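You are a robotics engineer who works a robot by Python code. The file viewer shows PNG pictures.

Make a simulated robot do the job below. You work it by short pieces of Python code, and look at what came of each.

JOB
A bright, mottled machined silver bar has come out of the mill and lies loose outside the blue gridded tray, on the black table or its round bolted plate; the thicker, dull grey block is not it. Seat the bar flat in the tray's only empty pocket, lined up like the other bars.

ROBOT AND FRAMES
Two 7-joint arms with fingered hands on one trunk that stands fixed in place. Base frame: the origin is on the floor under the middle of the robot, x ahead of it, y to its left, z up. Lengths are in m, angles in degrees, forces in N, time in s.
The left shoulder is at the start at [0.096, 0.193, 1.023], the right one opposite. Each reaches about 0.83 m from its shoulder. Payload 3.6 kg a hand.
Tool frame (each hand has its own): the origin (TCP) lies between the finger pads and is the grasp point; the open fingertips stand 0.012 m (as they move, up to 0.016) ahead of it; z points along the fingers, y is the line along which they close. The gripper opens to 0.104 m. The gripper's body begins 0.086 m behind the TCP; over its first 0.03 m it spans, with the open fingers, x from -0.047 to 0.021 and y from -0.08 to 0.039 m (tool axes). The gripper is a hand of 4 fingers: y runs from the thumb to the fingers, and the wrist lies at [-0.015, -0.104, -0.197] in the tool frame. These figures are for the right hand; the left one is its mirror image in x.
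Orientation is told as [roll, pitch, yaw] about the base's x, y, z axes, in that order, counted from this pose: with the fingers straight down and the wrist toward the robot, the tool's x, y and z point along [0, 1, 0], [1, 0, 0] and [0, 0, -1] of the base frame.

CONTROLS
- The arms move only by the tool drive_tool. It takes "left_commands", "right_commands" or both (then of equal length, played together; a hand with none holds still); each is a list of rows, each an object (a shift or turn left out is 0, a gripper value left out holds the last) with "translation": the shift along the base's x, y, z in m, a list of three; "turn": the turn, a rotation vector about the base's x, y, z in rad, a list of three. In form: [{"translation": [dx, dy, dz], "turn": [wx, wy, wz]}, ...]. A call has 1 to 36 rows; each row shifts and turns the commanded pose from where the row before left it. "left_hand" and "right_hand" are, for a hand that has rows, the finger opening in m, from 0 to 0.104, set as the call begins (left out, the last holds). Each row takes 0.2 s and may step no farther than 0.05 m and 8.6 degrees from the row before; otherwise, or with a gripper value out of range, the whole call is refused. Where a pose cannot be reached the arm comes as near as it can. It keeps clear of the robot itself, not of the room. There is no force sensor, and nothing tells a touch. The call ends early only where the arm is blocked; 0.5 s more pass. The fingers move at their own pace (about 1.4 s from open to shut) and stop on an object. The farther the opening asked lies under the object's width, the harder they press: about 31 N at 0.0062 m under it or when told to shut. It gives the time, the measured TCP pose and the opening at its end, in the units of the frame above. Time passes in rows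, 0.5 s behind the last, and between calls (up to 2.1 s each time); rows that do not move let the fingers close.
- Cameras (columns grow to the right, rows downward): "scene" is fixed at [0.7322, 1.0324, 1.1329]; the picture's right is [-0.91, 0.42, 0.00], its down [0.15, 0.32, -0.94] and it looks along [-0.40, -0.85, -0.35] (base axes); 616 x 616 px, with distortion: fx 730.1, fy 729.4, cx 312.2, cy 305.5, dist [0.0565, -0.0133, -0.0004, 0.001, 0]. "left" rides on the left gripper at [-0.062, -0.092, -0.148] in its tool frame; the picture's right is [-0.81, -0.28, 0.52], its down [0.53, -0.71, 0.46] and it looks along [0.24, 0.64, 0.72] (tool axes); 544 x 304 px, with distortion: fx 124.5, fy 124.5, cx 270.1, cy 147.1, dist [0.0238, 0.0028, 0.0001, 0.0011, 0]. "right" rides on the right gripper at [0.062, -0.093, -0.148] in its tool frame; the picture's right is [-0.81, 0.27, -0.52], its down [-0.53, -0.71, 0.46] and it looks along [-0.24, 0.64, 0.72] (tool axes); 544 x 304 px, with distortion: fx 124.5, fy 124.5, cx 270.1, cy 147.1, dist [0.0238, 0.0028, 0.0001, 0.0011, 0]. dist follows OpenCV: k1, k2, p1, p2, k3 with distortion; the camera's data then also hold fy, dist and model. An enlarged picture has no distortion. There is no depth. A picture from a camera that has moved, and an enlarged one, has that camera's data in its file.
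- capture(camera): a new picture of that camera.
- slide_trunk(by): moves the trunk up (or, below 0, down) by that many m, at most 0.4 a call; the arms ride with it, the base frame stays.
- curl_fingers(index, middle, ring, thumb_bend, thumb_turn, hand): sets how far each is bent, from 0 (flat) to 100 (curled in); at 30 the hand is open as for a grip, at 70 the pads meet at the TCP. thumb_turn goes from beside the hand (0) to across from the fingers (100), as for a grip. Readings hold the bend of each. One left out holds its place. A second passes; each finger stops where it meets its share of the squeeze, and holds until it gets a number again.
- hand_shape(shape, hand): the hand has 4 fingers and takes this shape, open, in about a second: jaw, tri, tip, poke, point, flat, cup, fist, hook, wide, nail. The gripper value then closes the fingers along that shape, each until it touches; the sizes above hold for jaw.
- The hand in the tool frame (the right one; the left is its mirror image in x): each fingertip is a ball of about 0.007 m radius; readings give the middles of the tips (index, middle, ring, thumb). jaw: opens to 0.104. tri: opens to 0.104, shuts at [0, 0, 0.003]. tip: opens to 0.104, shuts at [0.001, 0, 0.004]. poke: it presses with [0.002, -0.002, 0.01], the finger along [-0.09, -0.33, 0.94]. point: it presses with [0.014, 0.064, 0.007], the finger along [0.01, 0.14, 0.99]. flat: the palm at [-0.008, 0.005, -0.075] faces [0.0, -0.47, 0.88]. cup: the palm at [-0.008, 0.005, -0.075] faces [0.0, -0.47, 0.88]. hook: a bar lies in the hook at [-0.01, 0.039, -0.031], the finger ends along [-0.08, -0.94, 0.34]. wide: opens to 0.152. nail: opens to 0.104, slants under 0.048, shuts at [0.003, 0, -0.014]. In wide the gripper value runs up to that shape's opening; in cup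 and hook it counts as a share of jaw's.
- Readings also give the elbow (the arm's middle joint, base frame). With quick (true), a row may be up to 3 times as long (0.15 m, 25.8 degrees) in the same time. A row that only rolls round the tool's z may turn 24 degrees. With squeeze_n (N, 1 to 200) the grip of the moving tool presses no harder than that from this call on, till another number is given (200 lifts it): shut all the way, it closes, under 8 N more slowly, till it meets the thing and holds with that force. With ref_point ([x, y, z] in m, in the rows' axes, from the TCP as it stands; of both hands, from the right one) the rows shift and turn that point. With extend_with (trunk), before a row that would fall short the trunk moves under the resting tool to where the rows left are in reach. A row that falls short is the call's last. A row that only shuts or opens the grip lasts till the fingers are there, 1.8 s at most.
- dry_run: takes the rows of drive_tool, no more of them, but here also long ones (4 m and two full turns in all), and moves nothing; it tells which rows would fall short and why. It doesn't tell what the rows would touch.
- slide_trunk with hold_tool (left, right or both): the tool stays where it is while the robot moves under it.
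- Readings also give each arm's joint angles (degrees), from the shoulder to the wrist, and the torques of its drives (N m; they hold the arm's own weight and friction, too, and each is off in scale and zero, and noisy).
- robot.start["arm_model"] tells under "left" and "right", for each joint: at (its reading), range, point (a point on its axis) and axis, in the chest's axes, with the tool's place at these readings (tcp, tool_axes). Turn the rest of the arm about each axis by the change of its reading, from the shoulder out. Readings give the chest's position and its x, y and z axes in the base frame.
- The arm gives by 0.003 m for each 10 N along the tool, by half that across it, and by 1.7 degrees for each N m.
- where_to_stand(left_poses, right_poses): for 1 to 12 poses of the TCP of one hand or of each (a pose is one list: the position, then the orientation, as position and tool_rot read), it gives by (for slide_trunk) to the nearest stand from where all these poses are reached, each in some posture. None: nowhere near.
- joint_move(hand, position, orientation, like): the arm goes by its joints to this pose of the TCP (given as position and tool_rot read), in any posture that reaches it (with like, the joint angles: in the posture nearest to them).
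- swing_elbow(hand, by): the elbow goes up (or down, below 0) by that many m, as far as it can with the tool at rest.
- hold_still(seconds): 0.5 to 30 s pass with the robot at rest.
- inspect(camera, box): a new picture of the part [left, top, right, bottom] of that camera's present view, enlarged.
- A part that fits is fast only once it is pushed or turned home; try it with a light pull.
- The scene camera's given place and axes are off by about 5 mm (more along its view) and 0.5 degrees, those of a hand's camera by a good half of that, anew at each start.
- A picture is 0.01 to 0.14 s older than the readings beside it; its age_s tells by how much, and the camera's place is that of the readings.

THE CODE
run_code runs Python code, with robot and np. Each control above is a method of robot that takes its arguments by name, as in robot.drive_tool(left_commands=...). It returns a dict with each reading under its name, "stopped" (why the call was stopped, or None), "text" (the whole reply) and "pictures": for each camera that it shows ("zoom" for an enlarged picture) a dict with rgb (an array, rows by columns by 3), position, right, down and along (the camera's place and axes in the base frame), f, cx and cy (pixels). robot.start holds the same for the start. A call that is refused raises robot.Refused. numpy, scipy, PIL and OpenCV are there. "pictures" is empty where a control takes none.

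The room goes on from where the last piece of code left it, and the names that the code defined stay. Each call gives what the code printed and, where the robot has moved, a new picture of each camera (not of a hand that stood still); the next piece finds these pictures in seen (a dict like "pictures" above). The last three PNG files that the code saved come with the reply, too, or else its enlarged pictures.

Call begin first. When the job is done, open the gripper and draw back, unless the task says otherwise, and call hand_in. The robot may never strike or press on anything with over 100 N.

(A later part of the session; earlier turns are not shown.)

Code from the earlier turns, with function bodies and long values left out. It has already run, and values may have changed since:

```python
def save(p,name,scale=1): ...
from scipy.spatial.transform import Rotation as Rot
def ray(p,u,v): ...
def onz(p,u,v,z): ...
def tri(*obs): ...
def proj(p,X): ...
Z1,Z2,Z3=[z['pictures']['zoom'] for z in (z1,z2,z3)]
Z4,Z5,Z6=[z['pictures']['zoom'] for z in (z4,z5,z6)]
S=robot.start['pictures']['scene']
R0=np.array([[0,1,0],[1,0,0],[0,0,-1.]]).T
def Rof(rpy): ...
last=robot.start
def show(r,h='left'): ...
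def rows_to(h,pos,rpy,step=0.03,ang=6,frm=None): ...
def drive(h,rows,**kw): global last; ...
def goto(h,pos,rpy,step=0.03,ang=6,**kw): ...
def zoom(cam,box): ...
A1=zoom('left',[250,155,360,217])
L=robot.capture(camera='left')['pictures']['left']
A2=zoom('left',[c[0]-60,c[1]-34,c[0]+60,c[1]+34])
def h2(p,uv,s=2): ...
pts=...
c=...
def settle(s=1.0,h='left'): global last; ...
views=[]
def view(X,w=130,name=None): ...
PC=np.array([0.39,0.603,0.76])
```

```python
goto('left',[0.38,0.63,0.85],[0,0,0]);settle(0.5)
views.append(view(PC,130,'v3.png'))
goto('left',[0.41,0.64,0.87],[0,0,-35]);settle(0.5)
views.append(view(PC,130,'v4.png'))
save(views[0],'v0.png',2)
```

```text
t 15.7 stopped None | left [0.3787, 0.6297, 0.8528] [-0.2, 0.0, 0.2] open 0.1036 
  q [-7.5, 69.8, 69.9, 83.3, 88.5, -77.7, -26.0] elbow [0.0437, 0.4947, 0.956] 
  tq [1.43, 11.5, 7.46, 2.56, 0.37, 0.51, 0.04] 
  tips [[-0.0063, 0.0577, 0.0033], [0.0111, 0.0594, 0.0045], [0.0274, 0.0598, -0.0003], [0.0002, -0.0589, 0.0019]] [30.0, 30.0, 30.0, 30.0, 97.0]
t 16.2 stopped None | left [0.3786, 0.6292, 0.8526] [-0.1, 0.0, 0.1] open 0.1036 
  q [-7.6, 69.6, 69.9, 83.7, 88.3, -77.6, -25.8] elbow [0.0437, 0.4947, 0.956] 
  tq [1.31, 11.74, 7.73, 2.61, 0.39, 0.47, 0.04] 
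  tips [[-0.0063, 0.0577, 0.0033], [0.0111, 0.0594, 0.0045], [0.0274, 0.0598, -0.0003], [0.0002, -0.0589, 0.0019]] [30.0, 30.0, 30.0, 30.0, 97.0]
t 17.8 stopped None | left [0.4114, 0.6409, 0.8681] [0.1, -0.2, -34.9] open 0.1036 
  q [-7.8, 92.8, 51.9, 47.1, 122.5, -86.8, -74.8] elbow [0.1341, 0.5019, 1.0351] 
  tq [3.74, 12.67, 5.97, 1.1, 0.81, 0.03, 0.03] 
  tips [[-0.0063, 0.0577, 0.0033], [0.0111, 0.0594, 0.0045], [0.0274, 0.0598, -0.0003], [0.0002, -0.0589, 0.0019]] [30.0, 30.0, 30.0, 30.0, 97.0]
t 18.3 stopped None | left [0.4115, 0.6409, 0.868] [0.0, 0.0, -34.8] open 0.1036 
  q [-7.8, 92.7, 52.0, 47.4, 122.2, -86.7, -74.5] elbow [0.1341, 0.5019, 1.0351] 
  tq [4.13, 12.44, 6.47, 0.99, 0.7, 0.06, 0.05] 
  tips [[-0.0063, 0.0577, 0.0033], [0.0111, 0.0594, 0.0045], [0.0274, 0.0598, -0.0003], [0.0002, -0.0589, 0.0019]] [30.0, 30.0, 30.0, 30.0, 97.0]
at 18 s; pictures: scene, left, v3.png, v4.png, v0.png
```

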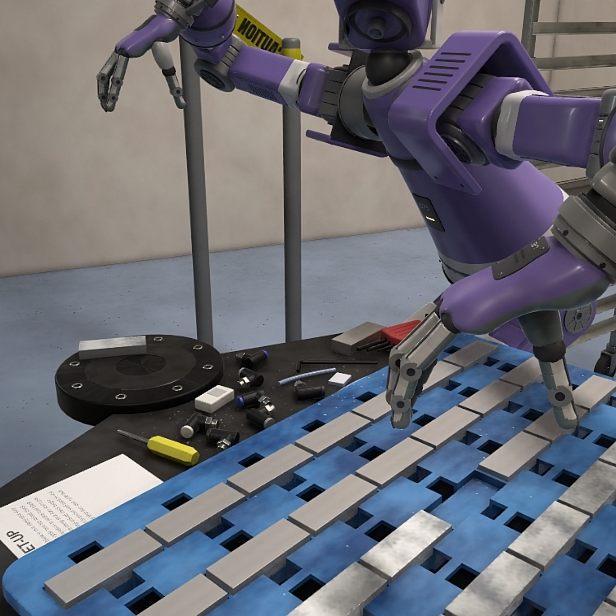

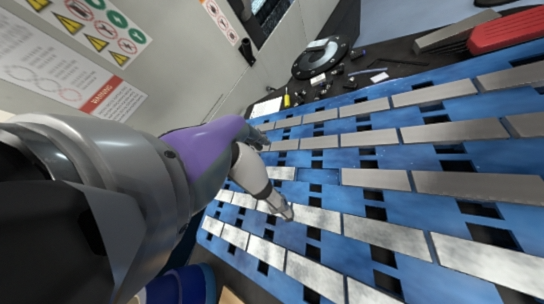

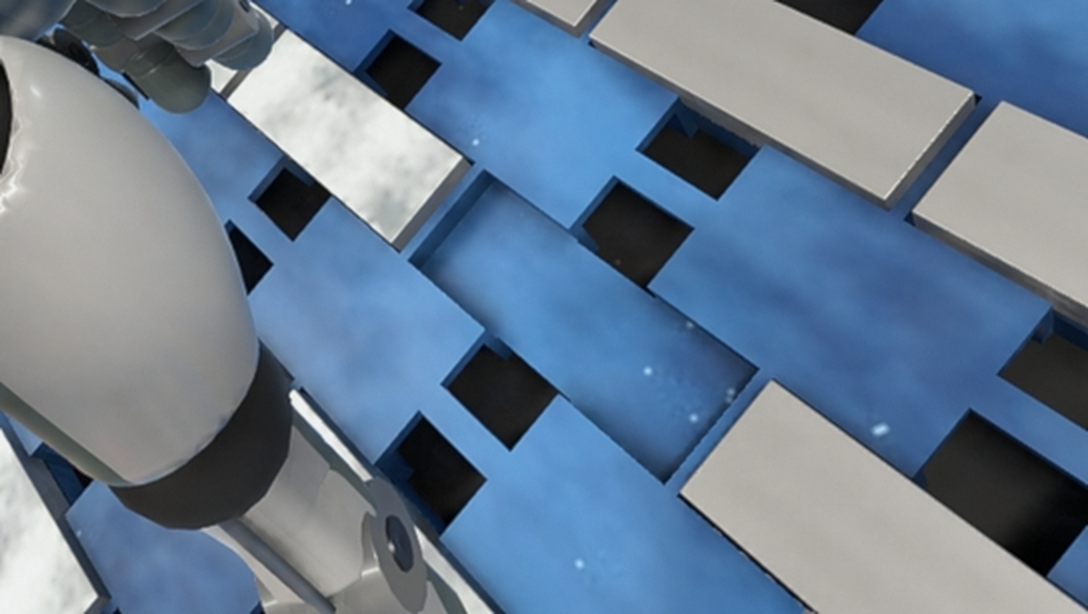

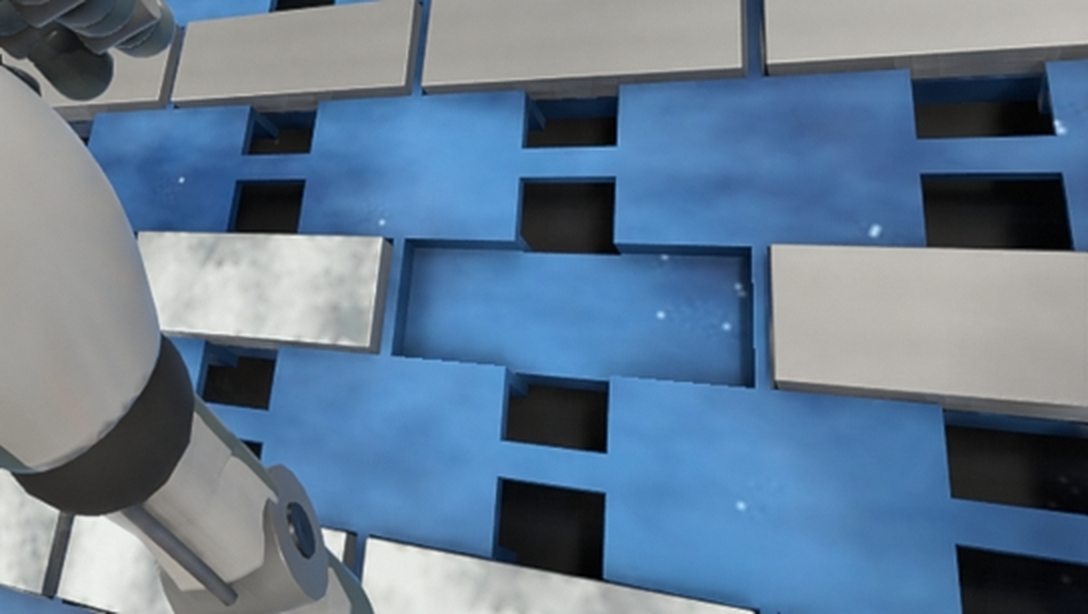

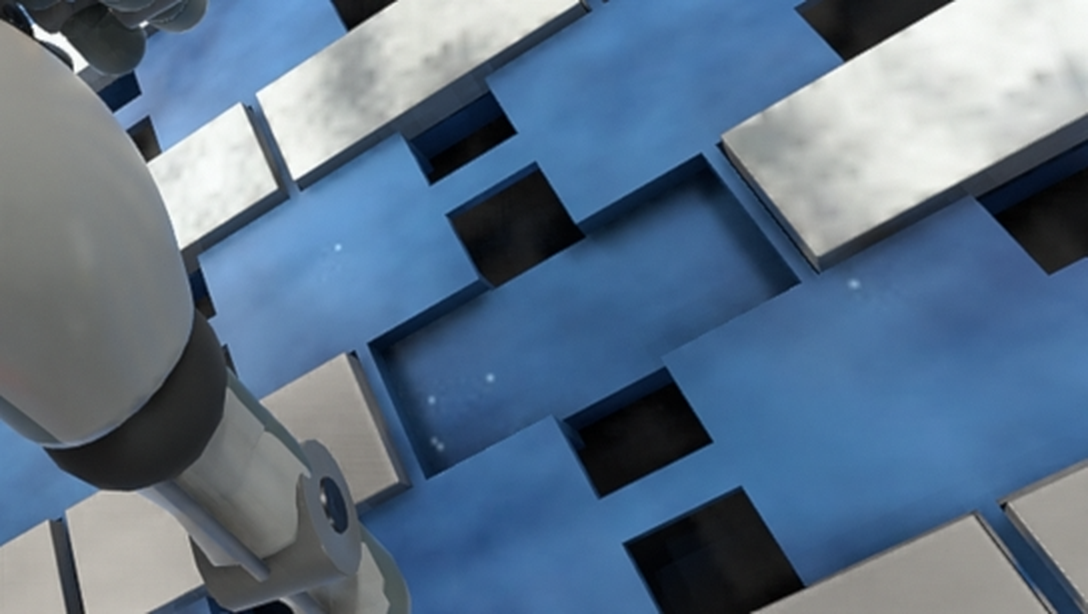

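```python
from scipy.optimize import least_squares
names=['FL','FR','NR','NL','fnLi','fnRi','fnRo','fnLo','nnLi','nnRi','nnRo','nnLo']
def d2(d,s=2): return {k:((v[0]+.5)/s-.5,(v[1]+.5)/s-.5) for k,v in d.items() if v}
O=[]
O.append(('left',views[0],d2(dict(FL=(367,344),FR=(703,153),NR=(801,282),NL=(427,479),fnLi=(482,279),fnRi=(577,223),fnRo=(537,162),fnLo=(445,214),nnLi=(553,415),nnRi=(661,357),nnRo=(714,441),nnLo=(600,498)))))
O.append(('left',views[1],d2(dict(FR=(537,171),NR=(638,175),NL=(571,479),FL=(462,455),fnRi=(513,266),fnRo=(458,261),fnLo=(438,339),fnLi=(490,346),nnRi=(619,276),nnRo=(680,281),nnLo=(662,372),nnLi=(597,364)))))
O.append(('left',views[3],d2(dict(NR=(484,169),FR=(408,261),NL=(759,369),FL=(665,484),nnRi=(570,231),nnRo=(615,176),nnLo=(694,229),nnLi=(647,287),fnRi=(486,330),fnRo=(442,384),fnLo=(511,450),fnLi=(558,392)))))
O.append(('left',views[4],d2(dict(NR=(404,239),FR=(391,355),NL=(752,247),FL=(755,388),nnRi=(516,240),nnRo=(521,178),nnLo=(616,177),nnLi=(614,243),fnRi=(506,366),fnRo=(502,440),fnLo=(607,453),fnLi=(609,376)))))
O.append(('left',A1,d2({k:v[0] for k,v in pts.items()})))
O.append(('scene',Z6,{k:v[2] for k,v in pts.items() if v[2]}))
# bar top corners: b1 (+x,-y) b2 (-x,-y) b3 (-x,+y) b4 (+x,+y)
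O.append(('scene',Z1,dict(b1=(120,233),b2=(323,216),b3=(325,245),b4=(118,262),b3b=(326,271),b4b=(119,289))))
O.append(('right',Z3,dict(b1=(389,129),b2=(320,181),b3=(292,160),b4=(366,109))))
O.append(('left',Z5,dict(b1=(258,56),b2=(306,108),b3=(267,128),b4=(223,74))))
def corr(p,c):
    Rm=np.stack([p['right'],p['down'],p['along']],1)
    U,_,Vt=np.linalg.svd(Rm);Rm=U@Vt
    q=dict(p);q['position']=np.array(p['position'])+Rm@c[:3]
    Rn=Rm@Rot.from_rotvec(c[3:6]).as_matrix()
    q['right'],q['down'],q['along']=Rn.T
    return q
def model(g):
    x,y,z,a,L,W,na,nb,bx,by,bz,ba,bL,bW,bT=g
    def P(u,v): return np.array([x+u*np.cos(a)-v*np.sin(a),y+u*np.sin(a)+v*np.cos(a),z])
    def B(u,v,w=0): return np.array([bx+u*np.cos(ba)-v*np.sin(ba),by+u*np.sin(ba)+v*np.cos(ba),bz+w])
    m={}
    for s,S_,n in((1,'F','fn'),(-1,'N','nn')):
        for e,E in((-1,'L'),(1,'R')):
            m[S_+E]=P(e*L/2,s*W/2);m[n+E+'i']=P(e*na/2,s*W/2);m[n+E+'o']=P(e*na/2,s*(W/2+nb))
    for k,(e,s) in dict(b1=(1,-1),b2=(-1,-1),b3=(-1,1),b4=(1,1)).items():
        m[k]=B(e*bL/2,s*bW/2);m[k+'b']=B(e*bL/2,s*bW/2,-bT)
    return m
g0=np.array([.39,.603,.76,np.radians(22),.084,.0315,.0235,.017,.601,.1535,.7665,np.radians(-11),.081,.0295,.011])
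def fit():
    global G,CC
    def res(v,pr=False):
        m=model(v[:15]);cc={'left':v[15:21],'scene':v[21:27],'right':v[27:33]};r=[]
        for i,(cam,p,d) in enumerate(O):
            e=v[33+6*i:39+6*i]
            q=corr(p,cc[cam]+e)
            rr=(proj(q,np.array([m[k] for k in d]))-np.array(list(d.values()))).ravel()
            if pr: print(cam,i,'rms px',np.sqrt((rr**2).mean()).round(2),'view shift mm/deg',(e[:3]*1e3).round(2),np.degrees(e[3:]).round(2))
            r+=list(rr/0.7)
            s=(1e-6,1e-6) if cam=='scene' else (0.0003,np.radians(0.08))
            r+=list(e[:3]/s[0])+list(e[3:]/s[1])
        for cam,(sp,sa) in dict(left=(.002,.25),right=(.002,.25),scene=(.005,.4)).items():
            r+=list(cc[cam][:3]/sp)+list(cc[cam][3:]/np.radians(sa))
        return np.array(r)
    s=least_squares(res,np.r_[g0,np.zeros(18+6*len(O))],x_scale=1e-3)
    v=s.x;res(v,True);G=v[:15];CC={'left':v[15:21],'scene':v[21:27],'right':v[27:33]}
    sd=np.sqrt(np.diag(np.linalg.inv(s.jac.T@s.jac)))
    print('pocket',G[:3],np.degrees(G[3]),G[4:8],'sd',sd[:4]);print('bar',G[8:11],np.degrees(G[11]),G[12:],'sd',sd[8:15])
    for k,c in CC.items(): print(k,c[:3]*1e3,np.degrees(c[3:]))
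fit()
```

```text
left 0 rms px 0.45 view shift mm/deg [-0.24  0.06  0.11] [-0.01 -0.07  0.  ]
left 1 rms px 0.47 view shift mm/deg [ 0.18  0.01 -0.12] [-0.    0.07 -0.02]
left 2 rms px 0.37 view shift mm/deg [-0.21 -0.   -0.04] [ 0.   -0.07 -0.  ]
left 3 rms px 0.32 view shift mm/deg [ 0.07 -0.02  0.05] [ 0.01  0.02 -0.01]
left 4 rms px 0.37 view shift mm/deg [ 0.16 -0.13 -0.05] [ 0.04  0.06 -0.02]
scene 5 rms px 0.78 view shift mm/deg [0. 0. 0.] [-0.  0.  0.]
scene 6 rms px 0.76 view shift mm/deg [-0. -0. -0.] [ 0. -0. -0.]
right 7 rms px 0.35 view shift mm/deg [0.01 0.   0.02] [-0.    0.01  0.  ]
left 8 rms px 0.46 view shift mm/deg [0.01 0.08 0.04] [-0.05  0.    0.05]
pocket [0.3904 0.6022 0.7584] 22.760265489583972 [0.0826 0.0319 0.0237 0.0172] sd [0.0003 0.0003 0.0021 0.0029]
bar [0.6044 0.1527 0.7623] -11.237860030012401 [0.0809 0.0293 0.0119] sd [0.0015 0.0015 0.0021 0.0045 0.0003 0.0004 0.0003]
left [-1.0779  0.062  -0.2277] [-0.1753  0.1487 -0.0328]
scene [-1.5315  0.3112  4.8739] [-0.1698 -0.1736 -0.2415]
right [0.5658 0.0185 0.9624] [-0.0451  0.103   0.0256]
at 18 s; pictures: none, as the robot has not moved
```

```python
goto('left',[0.39,0.602,0.86],[0,0,40],0.03,8)
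last=robot.hand_shape(shape='tip',hand='left');show(last)
goto('left',[0.3904,0.6022,0.83],[0,0,112.7],0.03,8,left_hand=0.03)
settle(1.0)
def tipsw(r=None):
    r=r or last
    return np.array(r['left_position'])+np.array(r['left_fingertips'])@Rof(r['left_tool_rot']).T
print(tipsw())
T1=view(last['left_position'],110,'t1.png')
c=proj(S,last['left_position'])[0]
T1s=zoom('scene',[c[0]-60,c[1]-75,c[0]+60,c[1]+45]);save(T1s,'t1s.png',1.5)
T1r=last
print(proj(corr(T1,CC['left']),tipsw())*2,proj(corr(T1s,CC['scene']),tipsw())*1.5)
```

```text
t 20.7 stopped None | left [0.3917, 0.6023, 0.8612] [0.1, 0.1, 39.9] open 0.1036 
  q [-9.7, 68.2, 69.0, 105.3, 60.1, -81.8, 31.7] elbow [0.0365, 0.4934, 0.9532] 
  tq [1.96, 9.71, 7.76, 1.52, -0.21, 0.41, -0.02] 
  tips [[-0.0063, 0.0577, 0.0033], [0.0111, 0.0594, 0.0045], [0.0274, 0.0598, -0.0003], [0.0002, -0.0589, 0.0019]] [30.0, 30.0, 30.0, 30.0, 97.0]
t 21.6 stopped None | left [0.3913, 0.6024, 0.8608] [0.0, 0.2, 39.7] open 0.0981 
  q [-9.7, 68.2, 69.0, 105.2, 60.2, -81.8, 31.4] elbow [0.0383, 0.4913, 0.9493] 
  tq [1.5, 10.41, 7.93, 1.87, -0.25, 0.43, -0.01] 
  tips [[0.0, 0.0576, 0.0021], [0.009, -0.003, -0.045], [0.0257, -0.0085, -0.0497], [0.0002, -0.0589, 0.0019]] [31.0, 92.0, 92.0, 30.0, 97.0]
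t 24.1 stopped None | left [0.389, 0.6021, 0.8302] [0.1, 0.0, 112.7] open 0.0316 
  q [-11.0, 90.2, 48.8, 96.7, 56.8, -108.1, 113.8] elbow [0.1258, 0.5058, 1.0198] 
  tq [4.37, 10.61, 7.78, 0.33, -0.53, -0.44, 0.02] 
  tips [[0.0003, 0.0211, 0.0034], [0.0081, -0.0046, -0.0473], [0.0247, -0.0071, -0.0554], [0.0004, -0.0229, 0.0028]] [59.0, 93.0, 95.0, 58.0, 100.0]
t 25.1 stopped None | left [0.3891, 0.6023, 0.8304] [0.1, 0.0, 112.7] open 0.0316 
  q [-10.9, 90.2, 48.8, 96.7, 56.8, -108.1, 113.8] elbow [0.1258, 0.5058, 1.0198] 
  tq [4.29, 9.62, 7.86, 0.47, -0.58, -0.34, 0.02] 
  tips [[0.0003, 0.0211, 0.0034], [0.0081, -0.0046, -0.0473], [0.0247, -0.0071, -0.0554], [0.0004, -0.0229, 0.0028]] [59.0, 93.0, 95.0, 58.0, 100.0]
[[0.3807 0.6216 0.827 ]
 [0.3835 0.595  0.8777]
 [0.3691 0.5863 0.8858]
 [0.3976 0.581  0.8276]]
[[524.5618 208.3278]
 [305.1901 248.1866]
 [153.5085 311.4666]
 [606.2009 457.0618]] [[680.1289 667.277 ]
 [542.3325 132.9909]
 [608.5399   8.9037]
 [321.619  521.2361]]
at 25 s; pictures: scene, left, t1.png, t1s.png
```

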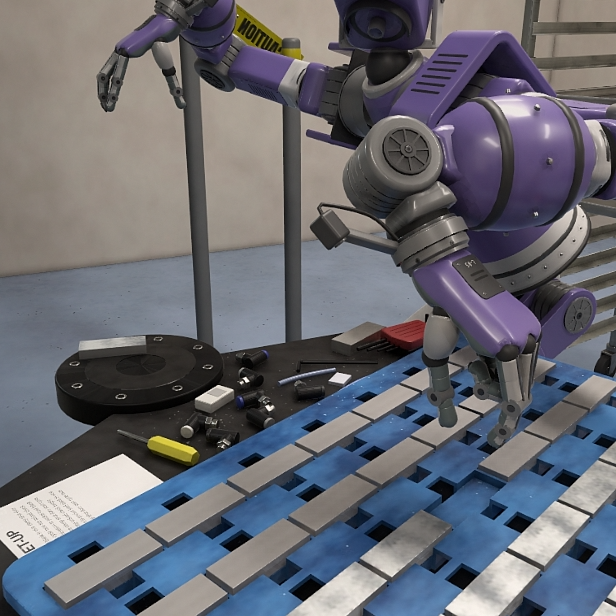

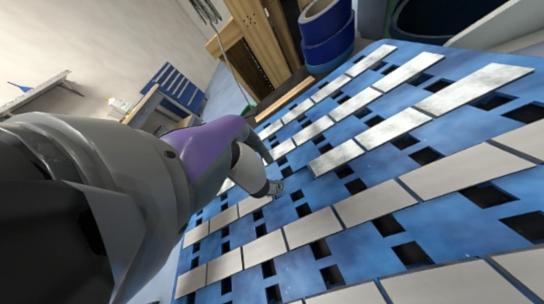

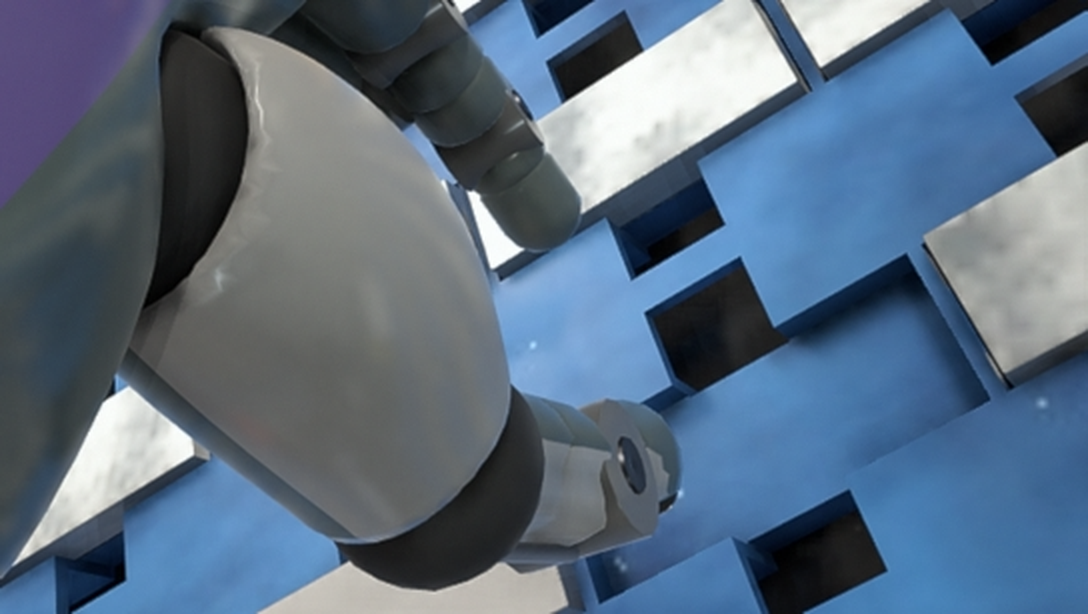

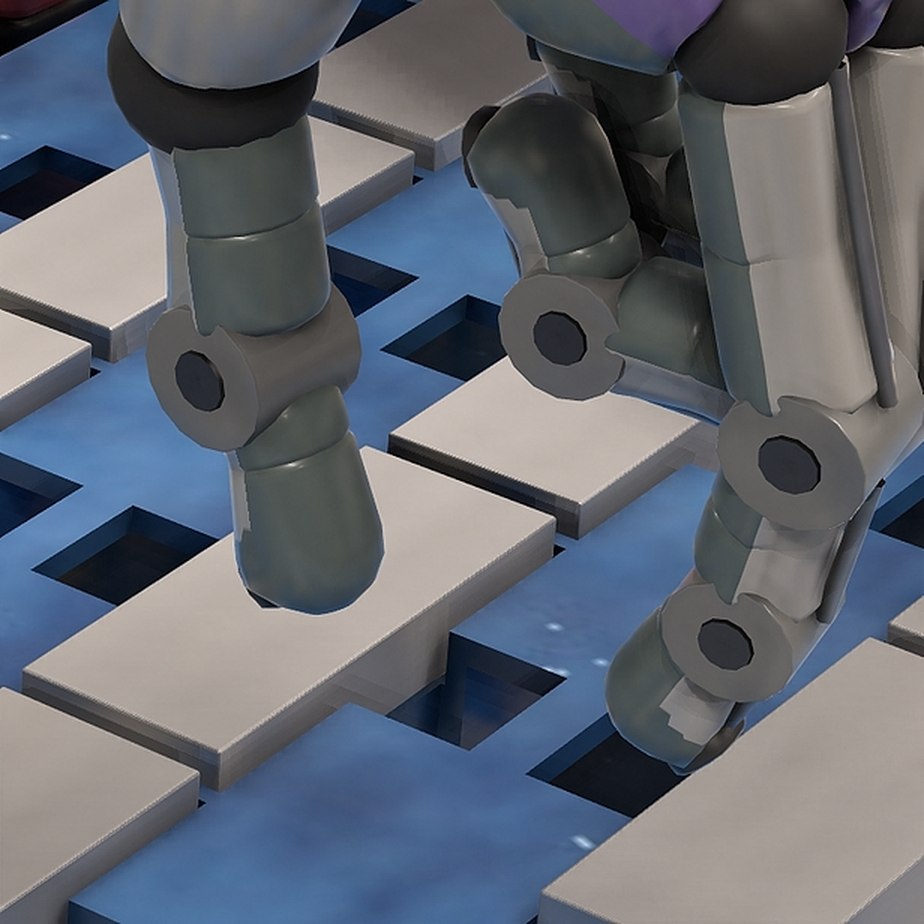

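```python
goto('left',[0.385,0.602,0.88],[0,0,80],0.03,8)
def dry(pos,rpy): 
    t=robot.dry_run(left_commands=rows_to('left',pos,rpy))['text'];print(t);return t.startswith('every')
if dry([0.38,0.62,0.88],[0,-30,60]):
    goto('left',[0.38,0.62,0.88],[0,-30,60]);settle(1.0)
    views.append(view(PC,150,'v5.png'))
if dry([0.36,0.62,0.88],[30,0,50]):
    goto('left',[0.36,0.62,0.88],[30,0,50]);settle(1.0)
    views.append(view(PC,150,'v6.png'))
```

```text
t 26.6 stopped None | left [0.3847, 0.6011, 0.8816] [0.0, -0.1, 79.9] open 0.0316 
  q [-5.7, 77.8, 60.8, 106.9, 48.0, -103.4, 75.1] elbow [0.0817, 0.5026, 0.9838] 
  tq [3.19, 10.46, 7.93, 1.56, -0.52, 0.1, -0.02] 
  tips [[0.0003, 0.0211, 0.0034], [0.0081, -0.0046, -0.0473], [0.0247, -0.0071, -0.0554], [0.0004, -0.0229, 0.0028]] [59.0, 93.0, 95.0, 58.0, 100.0]
every row is in reach
left fingertips at the last pose, as now bent (base frame): [[0.39, 0.637, 0.884], [0.359, 0.601, 0.916], [0.342, 0.603, 0.921], [0.371, 0.604, 0.863]]
t 28.2 stopped None | left [0.3804, 0.6206, 0.8778] [0.0, -30.0, 60.0] open 0.0316 
  q [-13.2, 57.8, 60.6, 125.9, 16.0, -76.8, 65.4] elbow [-0.0051, 0.4704, 0.9201] 
  tq [0.82, 8.14, 7.72, 2.21, -0.85, 0.32, 0.02] 
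  tips [[0.0, 0.0218, 0.0039], [0.0081, -0.0046, -0.0473], [0.0247, -0.0071, -0.0554], [0.0004, -0.0229, 0.0028]] [59.0, 93.0, 95.0, 58.0, 100.0]
t 29.2 stopped None | left [0.3801, 0.6208, 0.8777] [0.1, -29.8, 60.3] open 0.0316 
  q [-13.2, 57.8, 60.6, 125.9, 16.1, -76.8, 65.4] elbow [-0.0051, 0.4704, 0.9201] 
  tq [0.46, 8.88, 7.65, 2.14, -0.86, 0.28, 0.0] 
  tips [[0.0, 0.0218, 0.0039], [0.0081, -0.0046, -0.0473], [0.0247, -0.0071, -0.0554], [0.0004, -0.0229, 0.0028]] [59.0, 93.0, 95.0, 58.0, 100.0]
every row is in reach
left fingertips at the last pose, as now bent (base frame): [[0.373, 0.637, 0.876], [0.369, 0.606, 0.925], [0.36, 0.61, 0.939], [0.344, 0.603, 0.877]]
t 31.0 stopped None | left [0.3604, 0.6192, 0.8806] [29.8, 0.3, 49.9] open 0.0316 
  q [-15.5, 79.0, 64.2, 109.3, 40.4, -101.3, 38.7] elbow [0.0767, 0.5047, 0.9933] 
  tq [2.51, 8.99, 7.96, 1.17, -0.8, -0.07, 0.07] 
  tips [[0.0, 0.0218, 0.0039], [0.0081, -0.0046, -0.0473], [0.0247, -0.0071, -0.0554], [0.0004, -0.0229, 0.0028]] [59.0, 93.0, 95.0, 58.0, 100.0]
t 32.0 stopped None | left [0.3605, 0.6193, 0.8806] [29.8, 0.2, 49.9] open 0.0316 
  q [-15.5, 78.9, 64.2, 109.4, 40.3, -101.2, 38.8] elbow [0.0756, 0.5035, 0.9941] 
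  tq [3.1, 8.49, 8.15, 1.16, -0.75, 0.04, 0.02] 
  tips [[0.0, 0.0218, 0.0039], [0.0081, -0.0046, -0.0473], [0.0247, -0.0071, -0.0554], [0.0004, -0.0229, 0.0028]] [59.0, 93.0, 95.0, 58.0, 100.0]
at 32 s; pictures: scene, left, v5.png, v6.png
```

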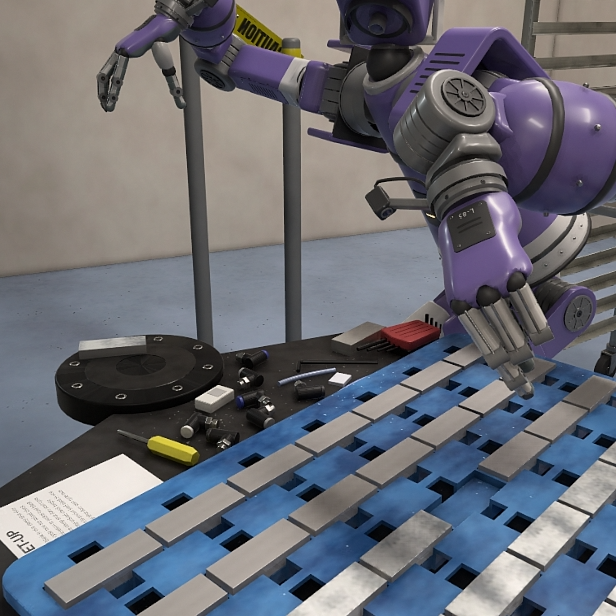

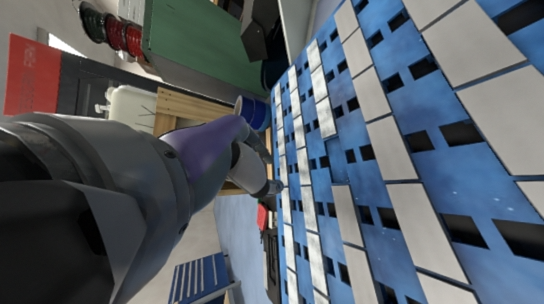

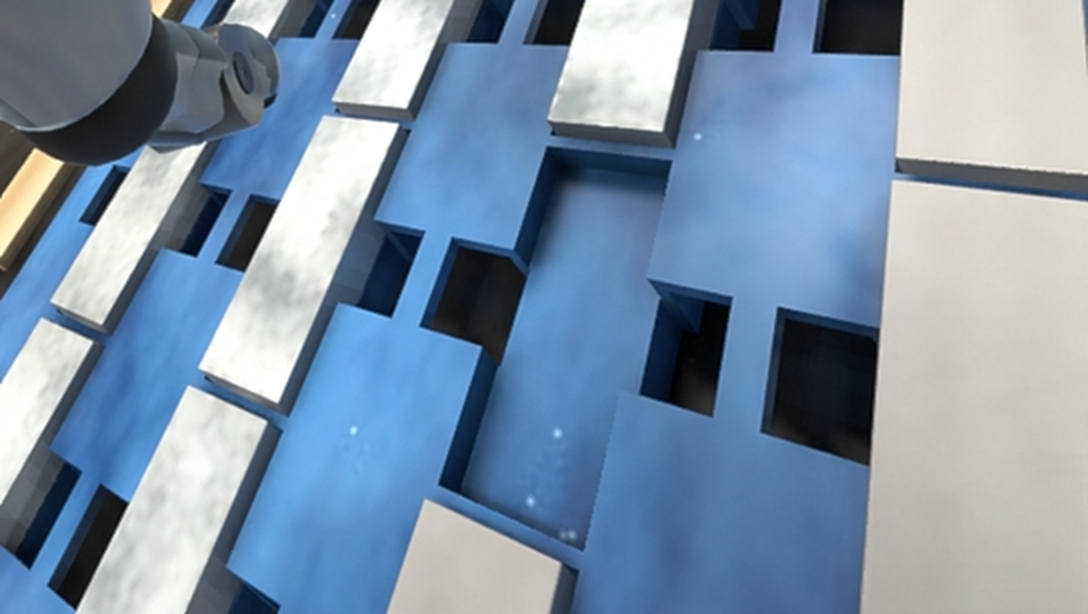

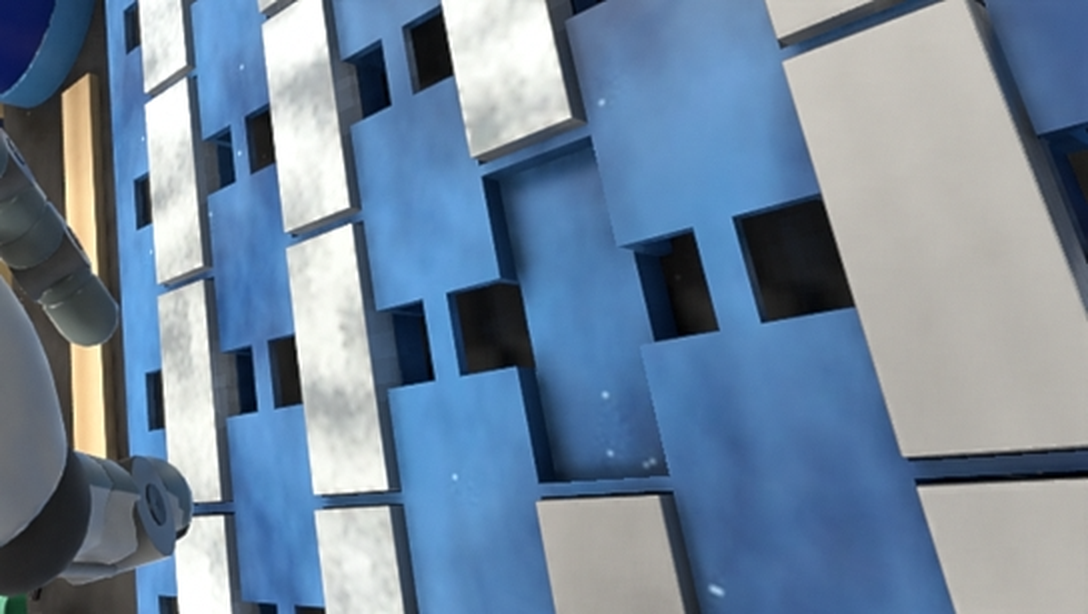

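```python
O.append(('left',views[5],d2(dict(FR=(546,146),NR=(672,161),NL=(584,551),FL=(440,485),fnRi=(512,250),fnRo=(451,238),fnLo=(419,326),fnLi=(481,346),nnRi=(647,278),nnRo=(732,297),nnLo=(714,418),nnLi=(620,392)))))
O.append(('left',views[6],d2(dict(FR=(481,177),NR=(591,135),NL=(668,477),FL=(538,483),fnRi=(500,278),fnRo=(446,293),fnLo=(460,376),fnLi=(517,366),nnRi=(617,247),nnRo=(693,227),nnLo=(720,331),nnLi=(640,345)))))
fit()
# pocket depth and neighbour protrusion from the scene zoom
Z6c=corr(Z6,CC['scene']);m=model(G)
for dz in (0,-.005,-.006,-.007,-.008): print(dz,proj(Z6c,m['NL']+[0,0,dz]))
goto('left',[0.42,0.50,0.89],[0,0,60],0.03,8)
rows=rows_to('left',[0.604,0.1527,0.86],[0,0,79],0.04,8)+[{'translation':[0,0,-0.1]}]
print(robot.dry_run(left_commands=rows)['text'])
```

```text
left 0 rms px 0.45 view shift mm/deg [-0.19  0.08  0.07] [-0.02 -0.06 -0.  ]
left 1 rms px 0.45 view shift mm/deg [ 0.18  0.   -0.13] [-0.    0.07 -0.02]
left 2 rms px 0.37 view shift mm/deg [-0.17 -0.02 -0.06] [ 0.   -0.06 -0.01]
left 3 rms px 0.33 view shift mm/deg [ 0.1  -0.04  0.04] [ 0.01  0.03 -0.02]
left 4 rms px 0.37 view shift mm/deg [ 0.15 -0.1  -0.07] [ 0.03  0.06 -0.02]
scene 5 rms px 0.8 view shift mm/deg [0. 0. 0.] [-0.  0.  0.]
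scene 6 rms px 0.77 view shift mm/deg [-0. -0. -0.] [ 0. -0. -0.]
right 7 rms px 0.33 view shift mm/deg [ 0.02 -0.01  0.01] [-0.    0.01  0.01]
left 8 rms px 0.45 view shift mm/deg [0.02 0.1  0.04] [-0.06  0.01  0.05]
left 9 rms px 0.54 view shift mm/deg [-0.17  0.16  0.11] [-0.03 -0.02  0.04]
left 10 rms px 0.28 view shift mm/deg [ 0.02 -0.18 -0.03] [ 0.05  0.01 -0.03]
pocket [0.3903 0.6021 0.7606] 22.765441570683297 [0.0823 0.0318 0.0237 0.0172] sd [0.0002 0.0003 0.001  0.0026]
bar [0.6043 0.1525 0.7643] -11.238727756500358 [0.0809 0.0293 0.0119] sd [0.0014 0.0014 0.0012 0.0043 0.0003 0.0004 0.0003]
left [-2.6303 -0.6707 -1.2325] [-0.157   0.2514 -0.0753]
scene [-0.8353 -1.6126  4.7685] [-0.1716 -0.219  -0.2236]
right [ 0.8479 -0.3233  0.6276] [-0.0061  0.1247  0.0554]
0 [[333.2848 103.1883]]
-0.005 [[331.0202 127.5026]]
-0.006 [[330.5687 132.3501]]
-0.007 [[330.1176 137.1925]]
-0.008 [[329.6671 142.0298]]
t 33.4 stopped None | left [0.4182, 0.5014, 0.8883] [0.1, -0.2, 60.2] open 0.0316 
  q [-7.4, 81.6, 60.4, 120.9, 55.4, -100.3, 75.6] elbow [0.0929, 0.5042, 1.002] 
  tq [3.56, 9.63, 7.84, 0.59, -0.54, 0.07, 0.0] 
  tips [[0.0, 0.0218, 0.0039], [0.0081, -0.0046, -0.0473], [0.0247, -0.0071, -0.0554], [0.0004, -0.0229, 0.0028]] [59.0, 93.0, 95.0, 58.0, 100.0]
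left hand would fall short: row 9, 10, 11 (row 9: joint 2, 6 at its end (1 is at the shoulder); short by 0.018 m and 1.0 degrees; another posture of the arm reaches the last pose; with extend_with the robot looks for a place from which the rows are in reach)
left fingertips at the last pose, as now bent (base frame): [[0.61, 0.172, 0.757], [0.596, 0.149, 0.808], [0.58, 0.149, 0.816], [0.601, 0.128, 0.758]]
at 33 s; pictures: scene, left
```

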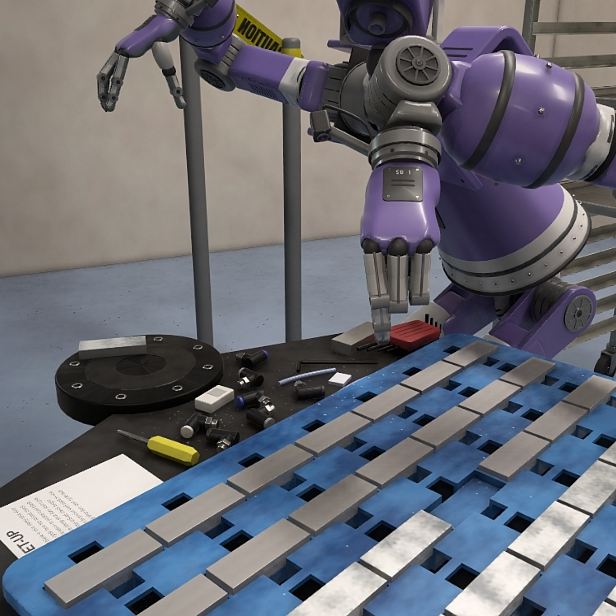

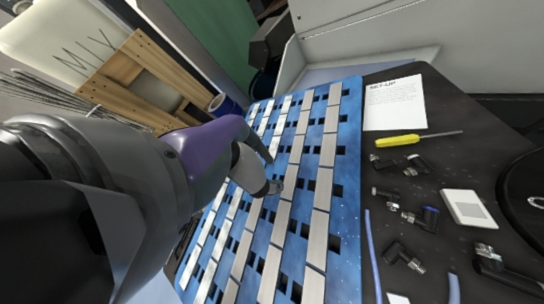

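```python
sheet=zoom('left',[355,70,435,135]);save(sheet,'sheet.png',2)
last=robot.slide_trunk(by=-0.1,hold_tool='both');print(last['text'])
rows=rows_to('left',[0.604,0.1527,0.86],[0,0,79],0.04,8)+[{'translation':[0,0,-0.1]}]
print(robot.dry_run(left_commands=rows)['text'])
```

```text
clock: 35.6
left_position: [0.4182, 0.5014, 0.8886]
left_tool_rot: [0.1, -0.1, 60.1]
left_opening: 0.0316
left_shape: tip
left_bend: [59.0, 93.0, 95.0, 58.0, 100.0]
left_fingertips: [[0.0, 0.0218, 0.0039], [0.0081, -0.0046, -0.0473], [0.0247, -0.0071, -0.0554], [0.0004, -0.0229, 0.0028]]
left_joint angles: [-3.5, 86.5, 82.4, 117.1, 64.4, -115.3, 67.5]
left_joint torques: [3.28, 9.33, 6.27, 0.02, -0.61, 0.24, 0.05]
left_elbow: [0.1342, 0.5035, 0.9224]
right_position: [0.4604, -0.2213, 1.0203]
right_tool_rot: [-0.1, -0.1, 0.0]
right_opening: 0.1037
right_shape: jaw
right_bend: [30.0, 30.0, 30.0, 30.0, 97.0]
right_fingertips: [[0.0063, 0.0581, 0.0023], [-0.011, 0.059, 0.0042], [-0.0277, 0.0581, 0.0001], [0.0001, -0.0589, 0.0019]]
right_joint angles: [159.4, 56.0, -58.2, 112.6, 93.9, -113.8, 55.9]
right_joint torques: [9.39, -2.76, 5.77, -2.76, -0.46, 0.68, 0.1]
right_elbow: [0.2917, -0.4371, 1.021]
trunk travel left (down, up): [-0.15, 0.386]
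chest position: [0.1084, 0.0, 0.9305]
chest axes: [[0.7398, 0.0, -0.6729], [0.0, 1.0, 0.0], [0.6729, 0.0, 0.7398]]
left hand would fall short: row 1, 2, 3, 4, 5, 6, 7, 8, 9, 10, 11 (row 1: joint 6 at its end (1 is at the shoulder); short by 0.019 m and 1.0 degrees; another posture of the arm reaches the last pose; with extend_with the robot looks for a place from which the rows are in reach)
left fingertips at the last pose, as now bent (base frame): [[0.61, 0.173, 0.756], [0.596, 0.149, 0.807], [0.579, 0.149, 0.815], [0.601, 0.129, 0.757]]
at 36 s; pictures: scene, sheet.png
```

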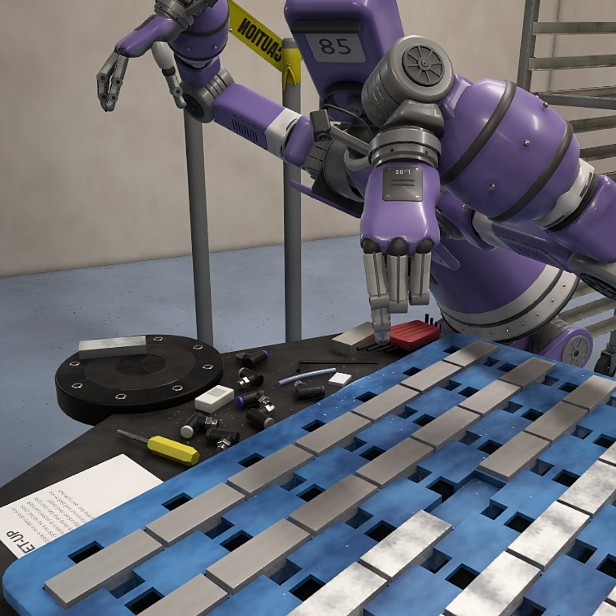

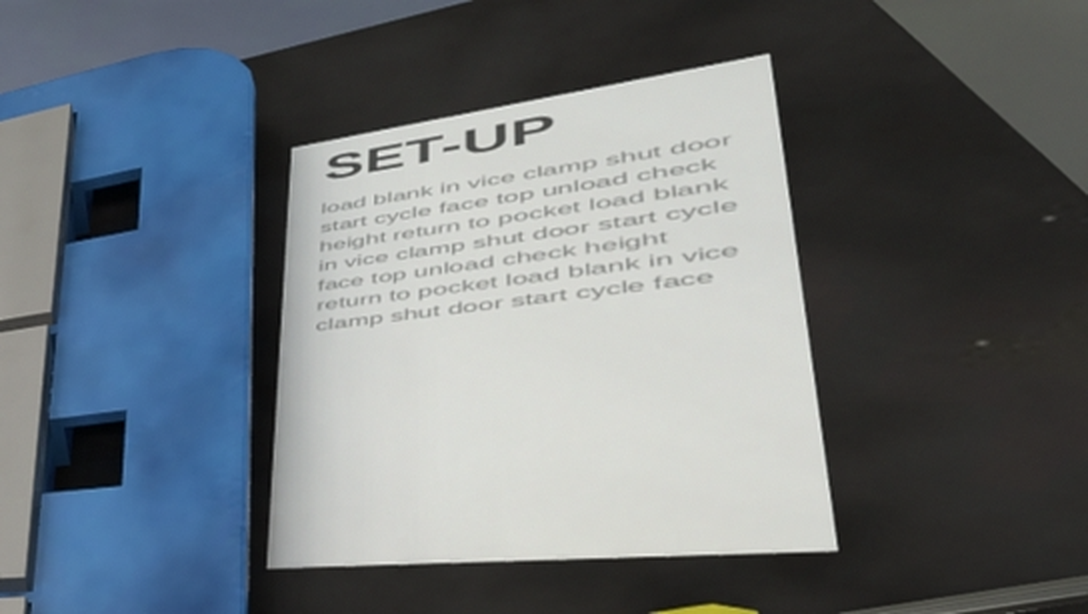

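```python
AM=robot.start['arm_model']['left']
def fk(q,cp,ca):
    Rr=np.eye(3);t=np.zeros(3);pts_=[]
    for i in range(7):
        a=np.array(AM['axis'][i]);a/=np.linalg.norm(a);p=np.array(AM['point'][i])
        pts_.append(Rr@p+t)
        Ri=Rot.from_rotvec(a*np.radians(q[i]-AM['at'][i])).as_matrix()
        t=t+Rr@(p-Ri@p);Rr=Rr@Ri
    C=np.array(ca).T
    return np.array(cp)+C@(Rr@np.array(AM['tcp'])+t),C@Rr@np.array(AM['tool_axes']).T,np.array(cp)+np.array(pts_)@C.T
p,Rr,J=fk(last['left_joint angles'],last['chest position'],last['chest axes']);print(p,Rot.from_matrix(Rr@R0.T).as_euler('xyz',degrees=True),J)
def chest(dz):
    b=np.radians(36.75-dz*53.4);return [0.08-dz*0.273,0,1.0344+dz],[[np.cos(b),0,-np.sin(b)],[0,1,0],[np.sin(b),0,np.cos(b)]]
rg=np.array(AM['range'])
def ik(pos,rpy,dz,q0):
    cp,ca=chest(dz);Rt=Rof(rpy)
    def res(q):
        p,Rr,J=fk(q,cp,ca)
        mg=np.maximum(0,20-np.minimum(q-rg[:,0],rg[:,1]-q))
        return np.r_[(p-pos)*1e3,np.degrees(Rot.from_matrix(Rr@Rt.T).as_rotvec())*3,mg*0.03,(q-q0)*0.001]
    s=least_squares(res,np.clip(q0,rg[:,0]+.1,rg[:,1]-.1),bounds=(rg[:,0],rg[:,1]),max_nfev=60)
    return s.x.round(0),np.linalg.norm(s.fun[:6]).round(1),fk(s.x,cp,ca)[2][3]
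q0=np.array([30,80,40,80,60,-100,110.])
for dz in (-0.1,0,0.05,0.1):
    for roll in (0,-10,-20):
        print(dz,roll,'bar',*ik(np.array([.604,.1525,.765]),[roll,0,78.8],dz,q0),'| pocket',*ik(np.array([.39,.602,.765]),[roll,0,112.7],dz,q0))
```

```text
[0.4188 0.5004 0.8889] [ 0.023  -0.0684 60.0802] [[0.1232 0.1246 0.917 ]
 [0.1232 0.1926 0.917 ]
 [0.1191 0.286  0.9131]
 [0.1329 0.5058 0.9211]
 [0.21   0.4956 0.9786]
 [0.3537 0.4171 1.0861]
 [0.3702 0.4459 1.0422]]
-0.1 0 bar [ 157.   21. -118.   89.   90. -101.  139.] 0.0 [0.4017 0.2781 1.0338] | pocket [ 52. 109. -21. 101.  74. -95. 119.] 0.0 [0.1323 0.4907 1.0169]
-0.1 -10 bar [ 155.   26. -114.   99.   81. -100.  149.] 0.0 [0.3959 0.3036 1.0255] | pocket [ -48.   80.   96.  109.   55. -107.  118.] 0.0 [0.098  0.505  0.9241]
-0.1 -20 bar [ 153.   30. -111.  107.   72. -101.  159.] 0.0 [0.3915 0.3242 1.0123] | pocket [ -47.   75.   94.  116.   51. -100.  125.] 0.0 [0.0678 0.5012 0.9219]
0 0 bar [ 135.   19. -115.   80.   78.  -98.  139.] 0.0 [0.3985 0.2673 1.0561] | pocket [  63.   88.  -35.   95.   55. -100.  119.] 0.0 [0.1304 0.5036 1.0066]
0 -10 bar [ 132.   24. -110.   91.   67.  -98.  149.] 0.0 [0.3913 0.2959 1.0411] | pocket [ -0.  82.  31. 104.  46. -98. 124.] 0.0 [0.0972 0.5034 0.9828]
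0 -20 bar [ 120.   30.  -95.   99.   48. -106.  153.] 0.0 [0.3783 0.3236 0.9863] | pocket [ -1.  72.  35. 111.  34. -96. 126.] 0.0 [0.0663 0.4946 0.9445]
0.05 0 bar [ 114.   19.  -95.   73.   57. -105.  133.] 0.0 [0.3824 0.267  1.0189] | pocket [ 58.  80. -35.  90.  49. -97. 119.] 0.0 [0.1328 0.4974 1.0201]
0.05 -10 bar [ 111.   24.  -92.   84.   48. -104.  141.] 0.0 [0.3716 0.2933 1.0045] | pocket [ 24.  77.   2.  98.  39. -95. 124.] 0.0 [0.0988 0.4965 0.9986]
0.05 -20 bar [  96.   26.  -74.   92.   26. -109.  139.] 0.0 [0.3431 0.3067 0.941 ] | pocket [ 12.  67.  18. 105.  27. -93. 125.] 0.0 [0.066  0.4834 0.9577]
0.1 0 bar [  93.   13.  -70.   63.   29. -108.  119.] 0.0 [0.3481 0.2384 0.9875] | pocket [ 51.  70. -28.  82.  39. -96. 115.] 0.0 [0.1333 0.481  1.0193]
0.1 -10 bar [  70.    1.  -28.   75.  -21. -107.   98.] 0.1 [0.2827 0.1859 0.8942] | pocket [ 31.  64.  -3.  91.  26. -95. 118.] 0.0 [0.0973 0.4718 0.9845]
0.1 -20 bar [  63.    3.  -28.   84.  -24. -101.  103.] 0.0 [0.256  0.1967 0.872 ] | pocket [ 19.  62.   6.  98.  20. -89. 125.] 0.0 [0.0673 0.4694 0.9771]
at 36 s; pictures: none, as the robot has not moved
```

```python
last=robot.slide_trunk(by=0.12,hold_tool='both');show(last);print(last['chest position'])
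q,e,el=ik(np.array([.48,.40,.90]),[0,0,65],0.02,np.array([110,60,-70,100,60,-100,110.]));print(q,e,el)
last=robot.joint_move(hand='left',position=[.48,.40,.90],orientation=[0,0,65],like=q.tolist());show(last)
rows=rows_to('left',[0.604,0.1527,0.85],[0,0,79],0.04,8)+[{'translation':[0,0,-0.045]}]*2
print(robot.dry_run(left_commands=rows)['text'])
```

```text
t 38.1 stopped None | left [0.4185, 0.5018, 0.888] [0.1, -0.1, 60.1] open 0.0316 
  q [-18.0, 82.2, 65.4, 120.7, 54.7, -96.3, 77.9] elbow [0.0871, 0.5069, 1.0252] 
  tq [3.68, 7.24, 8.28, 0.77, -0.54, -0.06, -0.02] 
  tips [[0.0, 0.0218, 0.0039], [0.0081, -0.0046, -0.0473], [0.0247, -0.0071, -0.0554], [0.0004, -0.0229, 0.0028]] [59.0, 93.0, 95.0, 58.0, 100.0]
[0.0747, 0.0009, 1.0541]
[ 152.   75. -109.  119.   63. -102.  103.] 0.0 [0.1921 0.4865 1.0818]
t 43.4 stopped None | left [0.4797, 0.4, 0.8987] [0.0, 0.3, 64.9] open 0.0316 
  q [137.9, 75.6, -95.2, 118.7, 60.2, -104.5, 102.0] elbow [0.1947, 0.4871, 1.0718] 
  tq [6.66, -2.84, 8.05, -0.04, -0.64, -0.19, -0.01] 
  tips [[0.0, 0.0218, 0.0039], [0.0081, -0.0046, -0.0473], [0.0247, -0.0071, -0.0554], [0.0004, -0.0229, 0.0028]] [59.0, 93.0, 95.0, 58.0, 100.0]
every row is in reach
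left fingertips at the last pose, as now bent (base frame): [[0.608, 0.174, 0.757], [0.594, 0.15, 0.808], [0.578, 0.15, 0.816], [0.6, 0.13, 0.758]]
at 43 s; pictures: scene, left
```

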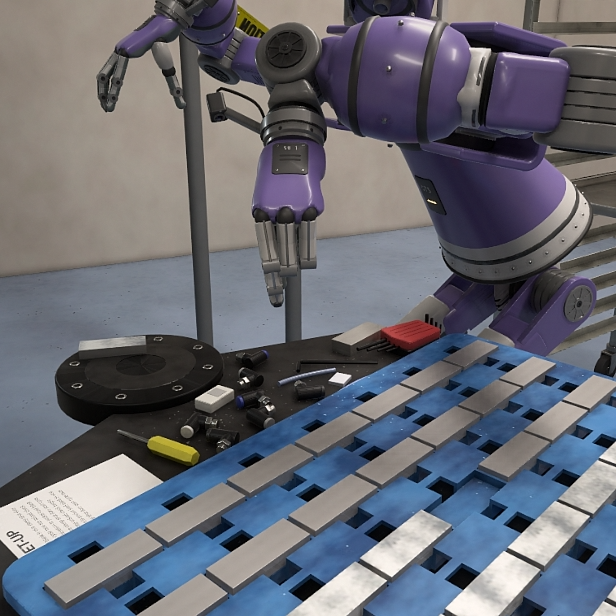

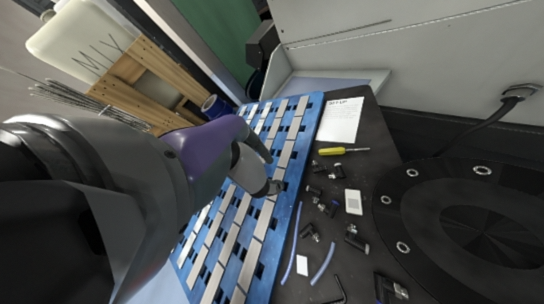

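```python
print('gland on machine wall',tri((Z3,408,18),(Z5,70,102)))
goto('left',[0.57,0.165,0.85],[0,0,79],0.03,6,left_hand=0.05);settle(1.0)
BC=np.array([0.604,0.1525,0.764])
B1=view(BC,120,'b1.png')
```

```text
gland on machine wall (array([0.8868, 0.2339, 0.6585]), [0.0001, 0.0001])
t 45.7 stopped None | left [0.571, 0.1655, 0.8517] [0.3, -0.4, 79.4] open 0.0491 
  q [143.2, 23.9, -114.3, 90.8, 83.3, -102.9, 141.1] elbow [0.3782, 0.2931, 1.1193] 
  tq [11.52, -1.08, 7.02, -1.14, -0.36, -0.68, 0.04] 
  tips [[0.0009, 0.0312, 0.0042], [0.0081, -0.0046, -0.0473], [0.0247, -0.0071, -0.0554], [-0.0001, -0.0324, 0.0032]] [51.0, 93.0, 95.0, 50.0, 100.0]
t 46.7 stopped None | left [0.5694, 0.1659, 0.8523] [0.1, -0.2, 79.1] open 0.0491 
  q [143.2, 24.0, -114.2, 91.0, 83.2, -102.8, 141.1] elbow [0.3758, 0.2977, 1.1222] 
  tq [10.99, -0.66, 7.13, -1.05, -0.42, -0.61, 0.0] 
  tips [[0.0009, 0.0312, 0.0042], [0.0081, -0.0046, -0.0473], [0.0247, -0.0071, -0.0554], [-0.0001, -0.0324, 0.0032]] [51.0, 93.0, 95.0, 50.0, 100.0]
at 47 s; pictures: scene, left, b1.png
```

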